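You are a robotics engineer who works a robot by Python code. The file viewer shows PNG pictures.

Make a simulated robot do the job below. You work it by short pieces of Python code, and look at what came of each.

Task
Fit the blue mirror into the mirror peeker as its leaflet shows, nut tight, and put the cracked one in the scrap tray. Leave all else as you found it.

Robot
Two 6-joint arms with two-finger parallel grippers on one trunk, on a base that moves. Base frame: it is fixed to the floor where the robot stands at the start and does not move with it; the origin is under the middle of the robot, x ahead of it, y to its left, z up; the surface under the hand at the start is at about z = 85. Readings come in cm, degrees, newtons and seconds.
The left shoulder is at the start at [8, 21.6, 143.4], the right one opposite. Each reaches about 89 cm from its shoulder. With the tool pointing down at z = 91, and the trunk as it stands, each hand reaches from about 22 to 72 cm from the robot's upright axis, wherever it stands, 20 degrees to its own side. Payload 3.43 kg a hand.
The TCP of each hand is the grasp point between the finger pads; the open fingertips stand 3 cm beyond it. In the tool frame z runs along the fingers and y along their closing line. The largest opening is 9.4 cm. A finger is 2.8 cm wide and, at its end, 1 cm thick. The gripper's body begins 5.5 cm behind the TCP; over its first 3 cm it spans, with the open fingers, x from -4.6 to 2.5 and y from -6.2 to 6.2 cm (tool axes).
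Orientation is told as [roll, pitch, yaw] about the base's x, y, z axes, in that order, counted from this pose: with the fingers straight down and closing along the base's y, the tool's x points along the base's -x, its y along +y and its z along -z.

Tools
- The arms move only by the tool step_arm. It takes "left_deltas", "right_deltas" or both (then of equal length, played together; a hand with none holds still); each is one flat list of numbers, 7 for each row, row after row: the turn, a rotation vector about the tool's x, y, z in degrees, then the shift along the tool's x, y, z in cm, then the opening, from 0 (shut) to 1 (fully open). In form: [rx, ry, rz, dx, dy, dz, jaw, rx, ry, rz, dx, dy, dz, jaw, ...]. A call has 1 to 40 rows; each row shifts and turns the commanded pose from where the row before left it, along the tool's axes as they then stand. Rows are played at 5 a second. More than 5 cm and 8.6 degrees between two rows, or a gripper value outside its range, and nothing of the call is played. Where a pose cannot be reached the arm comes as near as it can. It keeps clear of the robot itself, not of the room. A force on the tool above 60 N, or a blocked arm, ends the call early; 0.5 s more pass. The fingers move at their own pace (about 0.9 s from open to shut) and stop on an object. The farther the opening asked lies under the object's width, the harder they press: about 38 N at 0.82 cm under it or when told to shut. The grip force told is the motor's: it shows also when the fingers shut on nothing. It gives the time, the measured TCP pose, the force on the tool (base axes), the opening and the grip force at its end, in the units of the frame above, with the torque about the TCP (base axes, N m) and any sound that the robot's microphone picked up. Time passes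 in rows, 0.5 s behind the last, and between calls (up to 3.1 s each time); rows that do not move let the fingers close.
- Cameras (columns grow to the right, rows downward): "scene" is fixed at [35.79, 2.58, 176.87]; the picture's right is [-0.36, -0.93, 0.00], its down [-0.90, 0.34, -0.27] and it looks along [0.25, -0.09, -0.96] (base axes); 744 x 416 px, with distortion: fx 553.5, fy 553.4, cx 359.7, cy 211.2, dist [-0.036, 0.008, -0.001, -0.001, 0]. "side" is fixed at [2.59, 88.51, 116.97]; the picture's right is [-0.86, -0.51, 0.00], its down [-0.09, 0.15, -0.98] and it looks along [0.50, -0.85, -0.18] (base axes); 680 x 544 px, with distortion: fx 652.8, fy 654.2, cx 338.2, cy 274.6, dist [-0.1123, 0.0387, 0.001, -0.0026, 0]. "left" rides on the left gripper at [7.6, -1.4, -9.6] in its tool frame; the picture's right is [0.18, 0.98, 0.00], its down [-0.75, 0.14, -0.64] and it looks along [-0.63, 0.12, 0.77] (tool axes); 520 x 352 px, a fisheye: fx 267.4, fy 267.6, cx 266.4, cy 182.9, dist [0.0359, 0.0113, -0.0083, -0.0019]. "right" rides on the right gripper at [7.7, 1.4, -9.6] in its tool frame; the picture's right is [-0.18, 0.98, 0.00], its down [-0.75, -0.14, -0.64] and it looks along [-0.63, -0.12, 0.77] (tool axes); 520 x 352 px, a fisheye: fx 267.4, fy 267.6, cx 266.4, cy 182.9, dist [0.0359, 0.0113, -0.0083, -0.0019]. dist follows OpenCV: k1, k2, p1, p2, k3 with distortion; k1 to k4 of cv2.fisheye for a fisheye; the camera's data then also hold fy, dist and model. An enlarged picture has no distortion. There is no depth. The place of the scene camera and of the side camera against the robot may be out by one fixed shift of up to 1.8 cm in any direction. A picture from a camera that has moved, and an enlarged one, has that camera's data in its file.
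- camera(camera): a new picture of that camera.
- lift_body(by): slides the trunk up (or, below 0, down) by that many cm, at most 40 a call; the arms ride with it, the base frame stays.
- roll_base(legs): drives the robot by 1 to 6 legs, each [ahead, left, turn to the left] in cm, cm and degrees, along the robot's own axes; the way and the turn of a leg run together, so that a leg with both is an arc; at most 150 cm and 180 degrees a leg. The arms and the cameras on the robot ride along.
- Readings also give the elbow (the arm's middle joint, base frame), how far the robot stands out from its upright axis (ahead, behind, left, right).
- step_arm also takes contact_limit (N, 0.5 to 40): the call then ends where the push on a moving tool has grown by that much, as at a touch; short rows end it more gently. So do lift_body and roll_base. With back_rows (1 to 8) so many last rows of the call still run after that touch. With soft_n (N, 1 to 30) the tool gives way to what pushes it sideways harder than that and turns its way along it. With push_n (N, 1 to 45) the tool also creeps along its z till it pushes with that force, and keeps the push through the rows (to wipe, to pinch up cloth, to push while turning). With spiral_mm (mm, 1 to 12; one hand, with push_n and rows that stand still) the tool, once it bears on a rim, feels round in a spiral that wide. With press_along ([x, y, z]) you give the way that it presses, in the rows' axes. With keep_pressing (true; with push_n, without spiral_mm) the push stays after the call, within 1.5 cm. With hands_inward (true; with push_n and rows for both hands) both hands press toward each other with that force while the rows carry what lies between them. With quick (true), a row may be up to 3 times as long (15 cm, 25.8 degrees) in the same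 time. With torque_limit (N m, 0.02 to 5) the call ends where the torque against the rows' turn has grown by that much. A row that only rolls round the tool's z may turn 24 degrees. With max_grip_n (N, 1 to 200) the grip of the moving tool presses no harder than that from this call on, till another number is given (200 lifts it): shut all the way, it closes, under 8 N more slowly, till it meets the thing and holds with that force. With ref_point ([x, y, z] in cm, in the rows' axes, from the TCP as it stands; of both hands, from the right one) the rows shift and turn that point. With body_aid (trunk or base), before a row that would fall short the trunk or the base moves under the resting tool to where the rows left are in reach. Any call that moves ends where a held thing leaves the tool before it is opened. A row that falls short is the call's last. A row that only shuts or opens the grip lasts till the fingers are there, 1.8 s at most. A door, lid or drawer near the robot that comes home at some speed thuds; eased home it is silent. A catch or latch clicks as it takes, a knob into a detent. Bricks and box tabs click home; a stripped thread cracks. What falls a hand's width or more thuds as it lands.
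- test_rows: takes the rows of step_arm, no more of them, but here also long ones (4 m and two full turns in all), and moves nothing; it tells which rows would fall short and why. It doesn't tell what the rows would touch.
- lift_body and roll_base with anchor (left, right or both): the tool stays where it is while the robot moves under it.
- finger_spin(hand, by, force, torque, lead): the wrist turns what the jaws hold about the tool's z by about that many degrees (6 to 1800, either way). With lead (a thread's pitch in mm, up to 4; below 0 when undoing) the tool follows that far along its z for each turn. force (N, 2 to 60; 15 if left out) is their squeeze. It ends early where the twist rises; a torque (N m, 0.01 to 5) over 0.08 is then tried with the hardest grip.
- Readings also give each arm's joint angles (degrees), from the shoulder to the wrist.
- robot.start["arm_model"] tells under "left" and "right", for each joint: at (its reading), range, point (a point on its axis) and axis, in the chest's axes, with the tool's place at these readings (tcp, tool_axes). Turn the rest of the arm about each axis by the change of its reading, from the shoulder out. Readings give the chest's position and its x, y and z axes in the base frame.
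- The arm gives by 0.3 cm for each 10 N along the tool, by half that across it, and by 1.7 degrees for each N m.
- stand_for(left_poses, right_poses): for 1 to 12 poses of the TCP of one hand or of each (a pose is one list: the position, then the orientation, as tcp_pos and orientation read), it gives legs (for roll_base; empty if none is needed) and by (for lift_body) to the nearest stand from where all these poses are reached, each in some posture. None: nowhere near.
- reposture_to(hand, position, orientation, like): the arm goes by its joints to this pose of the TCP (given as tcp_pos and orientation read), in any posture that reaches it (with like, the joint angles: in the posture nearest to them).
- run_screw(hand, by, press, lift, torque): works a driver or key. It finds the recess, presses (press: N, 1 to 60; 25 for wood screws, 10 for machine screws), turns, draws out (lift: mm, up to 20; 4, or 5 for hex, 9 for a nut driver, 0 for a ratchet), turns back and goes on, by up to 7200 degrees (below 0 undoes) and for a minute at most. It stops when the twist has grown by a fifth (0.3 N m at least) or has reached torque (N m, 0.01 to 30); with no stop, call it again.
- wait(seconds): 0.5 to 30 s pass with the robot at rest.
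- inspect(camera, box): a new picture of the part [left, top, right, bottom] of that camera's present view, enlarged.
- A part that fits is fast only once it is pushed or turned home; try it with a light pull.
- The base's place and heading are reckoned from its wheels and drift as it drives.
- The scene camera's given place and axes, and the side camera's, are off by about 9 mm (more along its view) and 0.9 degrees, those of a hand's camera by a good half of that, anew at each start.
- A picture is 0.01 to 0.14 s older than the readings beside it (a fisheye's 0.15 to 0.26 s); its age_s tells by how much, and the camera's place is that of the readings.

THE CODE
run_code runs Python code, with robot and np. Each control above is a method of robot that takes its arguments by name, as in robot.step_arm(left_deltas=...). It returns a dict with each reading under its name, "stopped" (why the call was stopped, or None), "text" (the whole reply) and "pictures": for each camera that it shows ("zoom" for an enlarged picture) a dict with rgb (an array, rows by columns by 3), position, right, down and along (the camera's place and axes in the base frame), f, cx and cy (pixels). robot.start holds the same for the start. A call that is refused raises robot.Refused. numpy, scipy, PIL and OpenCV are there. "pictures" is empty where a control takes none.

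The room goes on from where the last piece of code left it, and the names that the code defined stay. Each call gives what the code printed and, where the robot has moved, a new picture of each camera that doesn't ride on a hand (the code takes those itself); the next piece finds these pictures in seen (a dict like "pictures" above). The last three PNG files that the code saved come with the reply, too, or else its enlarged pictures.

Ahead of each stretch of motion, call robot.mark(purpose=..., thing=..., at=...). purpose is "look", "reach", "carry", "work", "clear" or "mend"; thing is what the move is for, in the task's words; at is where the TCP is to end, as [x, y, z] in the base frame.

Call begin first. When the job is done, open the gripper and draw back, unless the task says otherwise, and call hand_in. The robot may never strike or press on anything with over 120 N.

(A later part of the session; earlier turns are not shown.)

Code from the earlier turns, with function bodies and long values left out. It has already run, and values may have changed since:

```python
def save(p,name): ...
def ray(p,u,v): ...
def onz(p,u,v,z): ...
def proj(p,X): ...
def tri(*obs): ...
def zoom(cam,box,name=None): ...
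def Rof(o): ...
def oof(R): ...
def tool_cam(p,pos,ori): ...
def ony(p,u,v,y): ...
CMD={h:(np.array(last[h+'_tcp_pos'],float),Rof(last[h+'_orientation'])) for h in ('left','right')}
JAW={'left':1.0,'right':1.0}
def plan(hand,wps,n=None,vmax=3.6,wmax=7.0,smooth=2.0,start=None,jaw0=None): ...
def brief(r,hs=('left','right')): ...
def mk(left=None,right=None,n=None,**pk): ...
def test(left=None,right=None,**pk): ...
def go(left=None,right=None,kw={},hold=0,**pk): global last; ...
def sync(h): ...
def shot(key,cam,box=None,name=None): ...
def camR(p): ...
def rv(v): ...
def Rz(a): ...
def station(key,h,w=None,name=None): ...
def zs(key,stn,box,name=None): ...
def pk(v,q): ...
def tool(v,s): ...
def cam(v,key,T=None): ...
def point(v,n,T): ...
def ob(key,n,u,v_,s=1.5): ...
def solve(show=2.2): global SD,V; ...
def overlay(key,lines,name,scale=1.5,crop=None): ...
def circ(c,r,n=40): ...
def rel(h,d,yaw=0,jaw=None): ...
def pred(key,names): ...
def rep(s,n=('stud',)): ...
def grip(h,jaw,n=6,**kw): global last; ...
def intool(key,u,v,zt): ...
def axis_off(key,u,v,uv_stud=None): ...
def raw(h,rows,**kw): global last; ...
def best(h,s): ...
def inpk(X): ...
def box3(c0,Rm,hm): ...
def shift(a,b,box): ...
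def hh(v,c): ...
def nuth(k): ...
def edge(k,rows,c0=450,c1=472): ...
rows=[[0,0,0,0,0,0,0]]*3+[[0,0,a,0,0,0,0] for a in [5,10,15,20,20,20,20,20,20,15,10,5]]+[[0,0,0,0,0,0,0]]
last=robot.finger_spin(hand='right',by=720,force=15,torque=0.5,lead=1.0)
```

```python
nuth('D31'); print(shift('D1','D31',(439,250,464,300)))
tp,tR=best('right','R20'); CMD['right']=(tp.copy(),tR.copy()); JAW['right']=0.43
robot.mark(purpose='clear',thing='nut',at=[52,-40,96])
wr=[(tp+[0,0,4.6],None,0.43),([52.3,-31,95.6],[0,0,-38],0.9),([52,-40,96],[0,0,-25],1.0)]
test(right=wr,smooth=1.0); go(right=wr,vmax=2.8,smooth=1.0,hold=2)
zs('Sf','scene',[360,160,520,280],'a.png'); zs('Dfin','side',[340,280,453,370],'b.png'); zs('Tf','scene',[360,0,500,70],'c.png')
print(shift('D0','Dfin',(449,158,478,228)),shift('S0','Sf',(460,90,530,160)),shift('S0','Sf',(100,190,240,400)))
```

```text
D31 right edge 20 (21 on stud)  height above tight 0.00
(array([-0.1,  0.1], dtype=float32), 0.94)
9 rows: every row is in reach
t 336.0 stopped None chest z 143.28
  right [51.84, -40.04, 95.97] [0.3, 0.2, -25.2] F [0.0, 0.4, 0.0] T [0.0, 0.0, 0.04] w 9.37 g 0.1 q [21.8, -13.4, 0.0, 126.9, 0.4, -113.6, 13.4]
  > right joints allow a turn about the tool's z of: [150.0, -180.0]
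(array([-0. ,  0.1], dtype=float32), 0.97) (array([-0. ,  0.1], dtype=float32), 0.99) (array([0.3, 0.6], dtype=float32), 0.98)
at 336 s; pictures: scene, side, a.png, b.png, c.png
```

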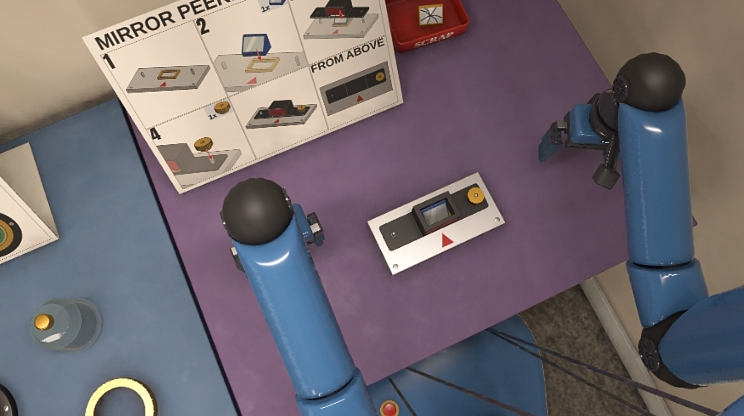

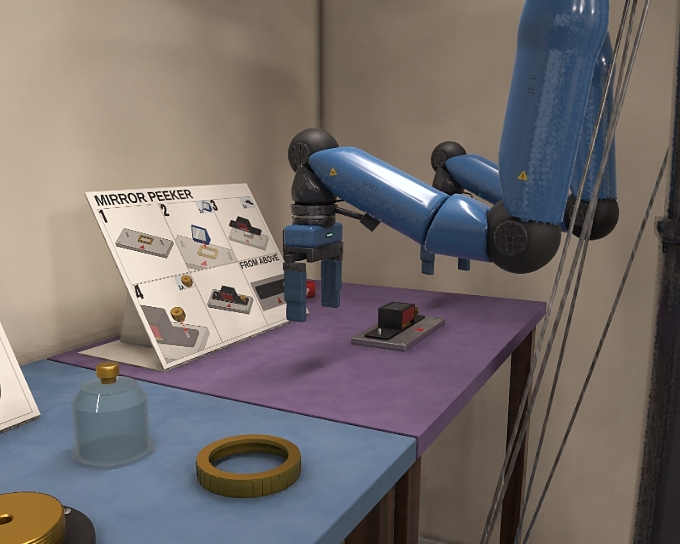

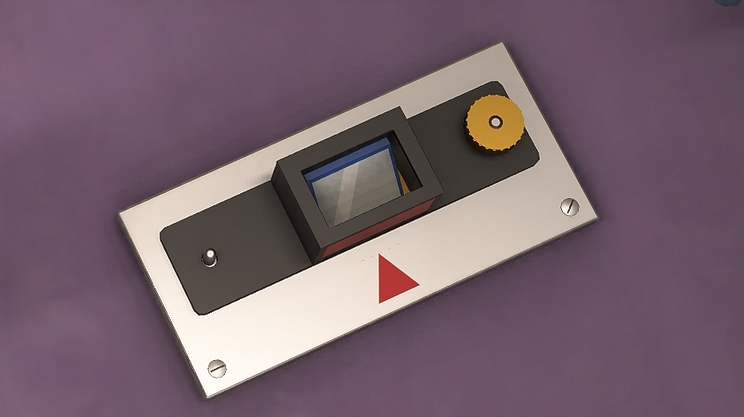

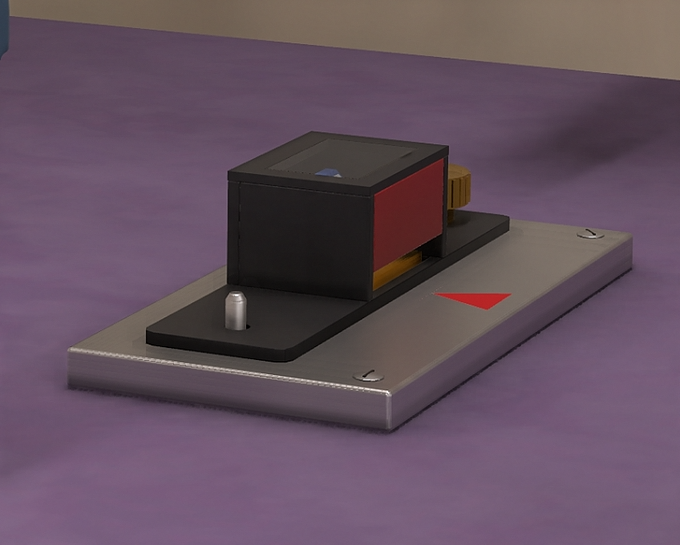

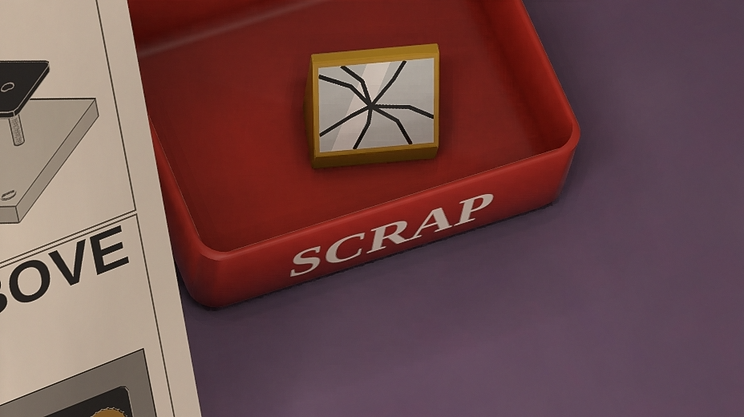

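Request:
hand_in()

```text
Handed in.
```

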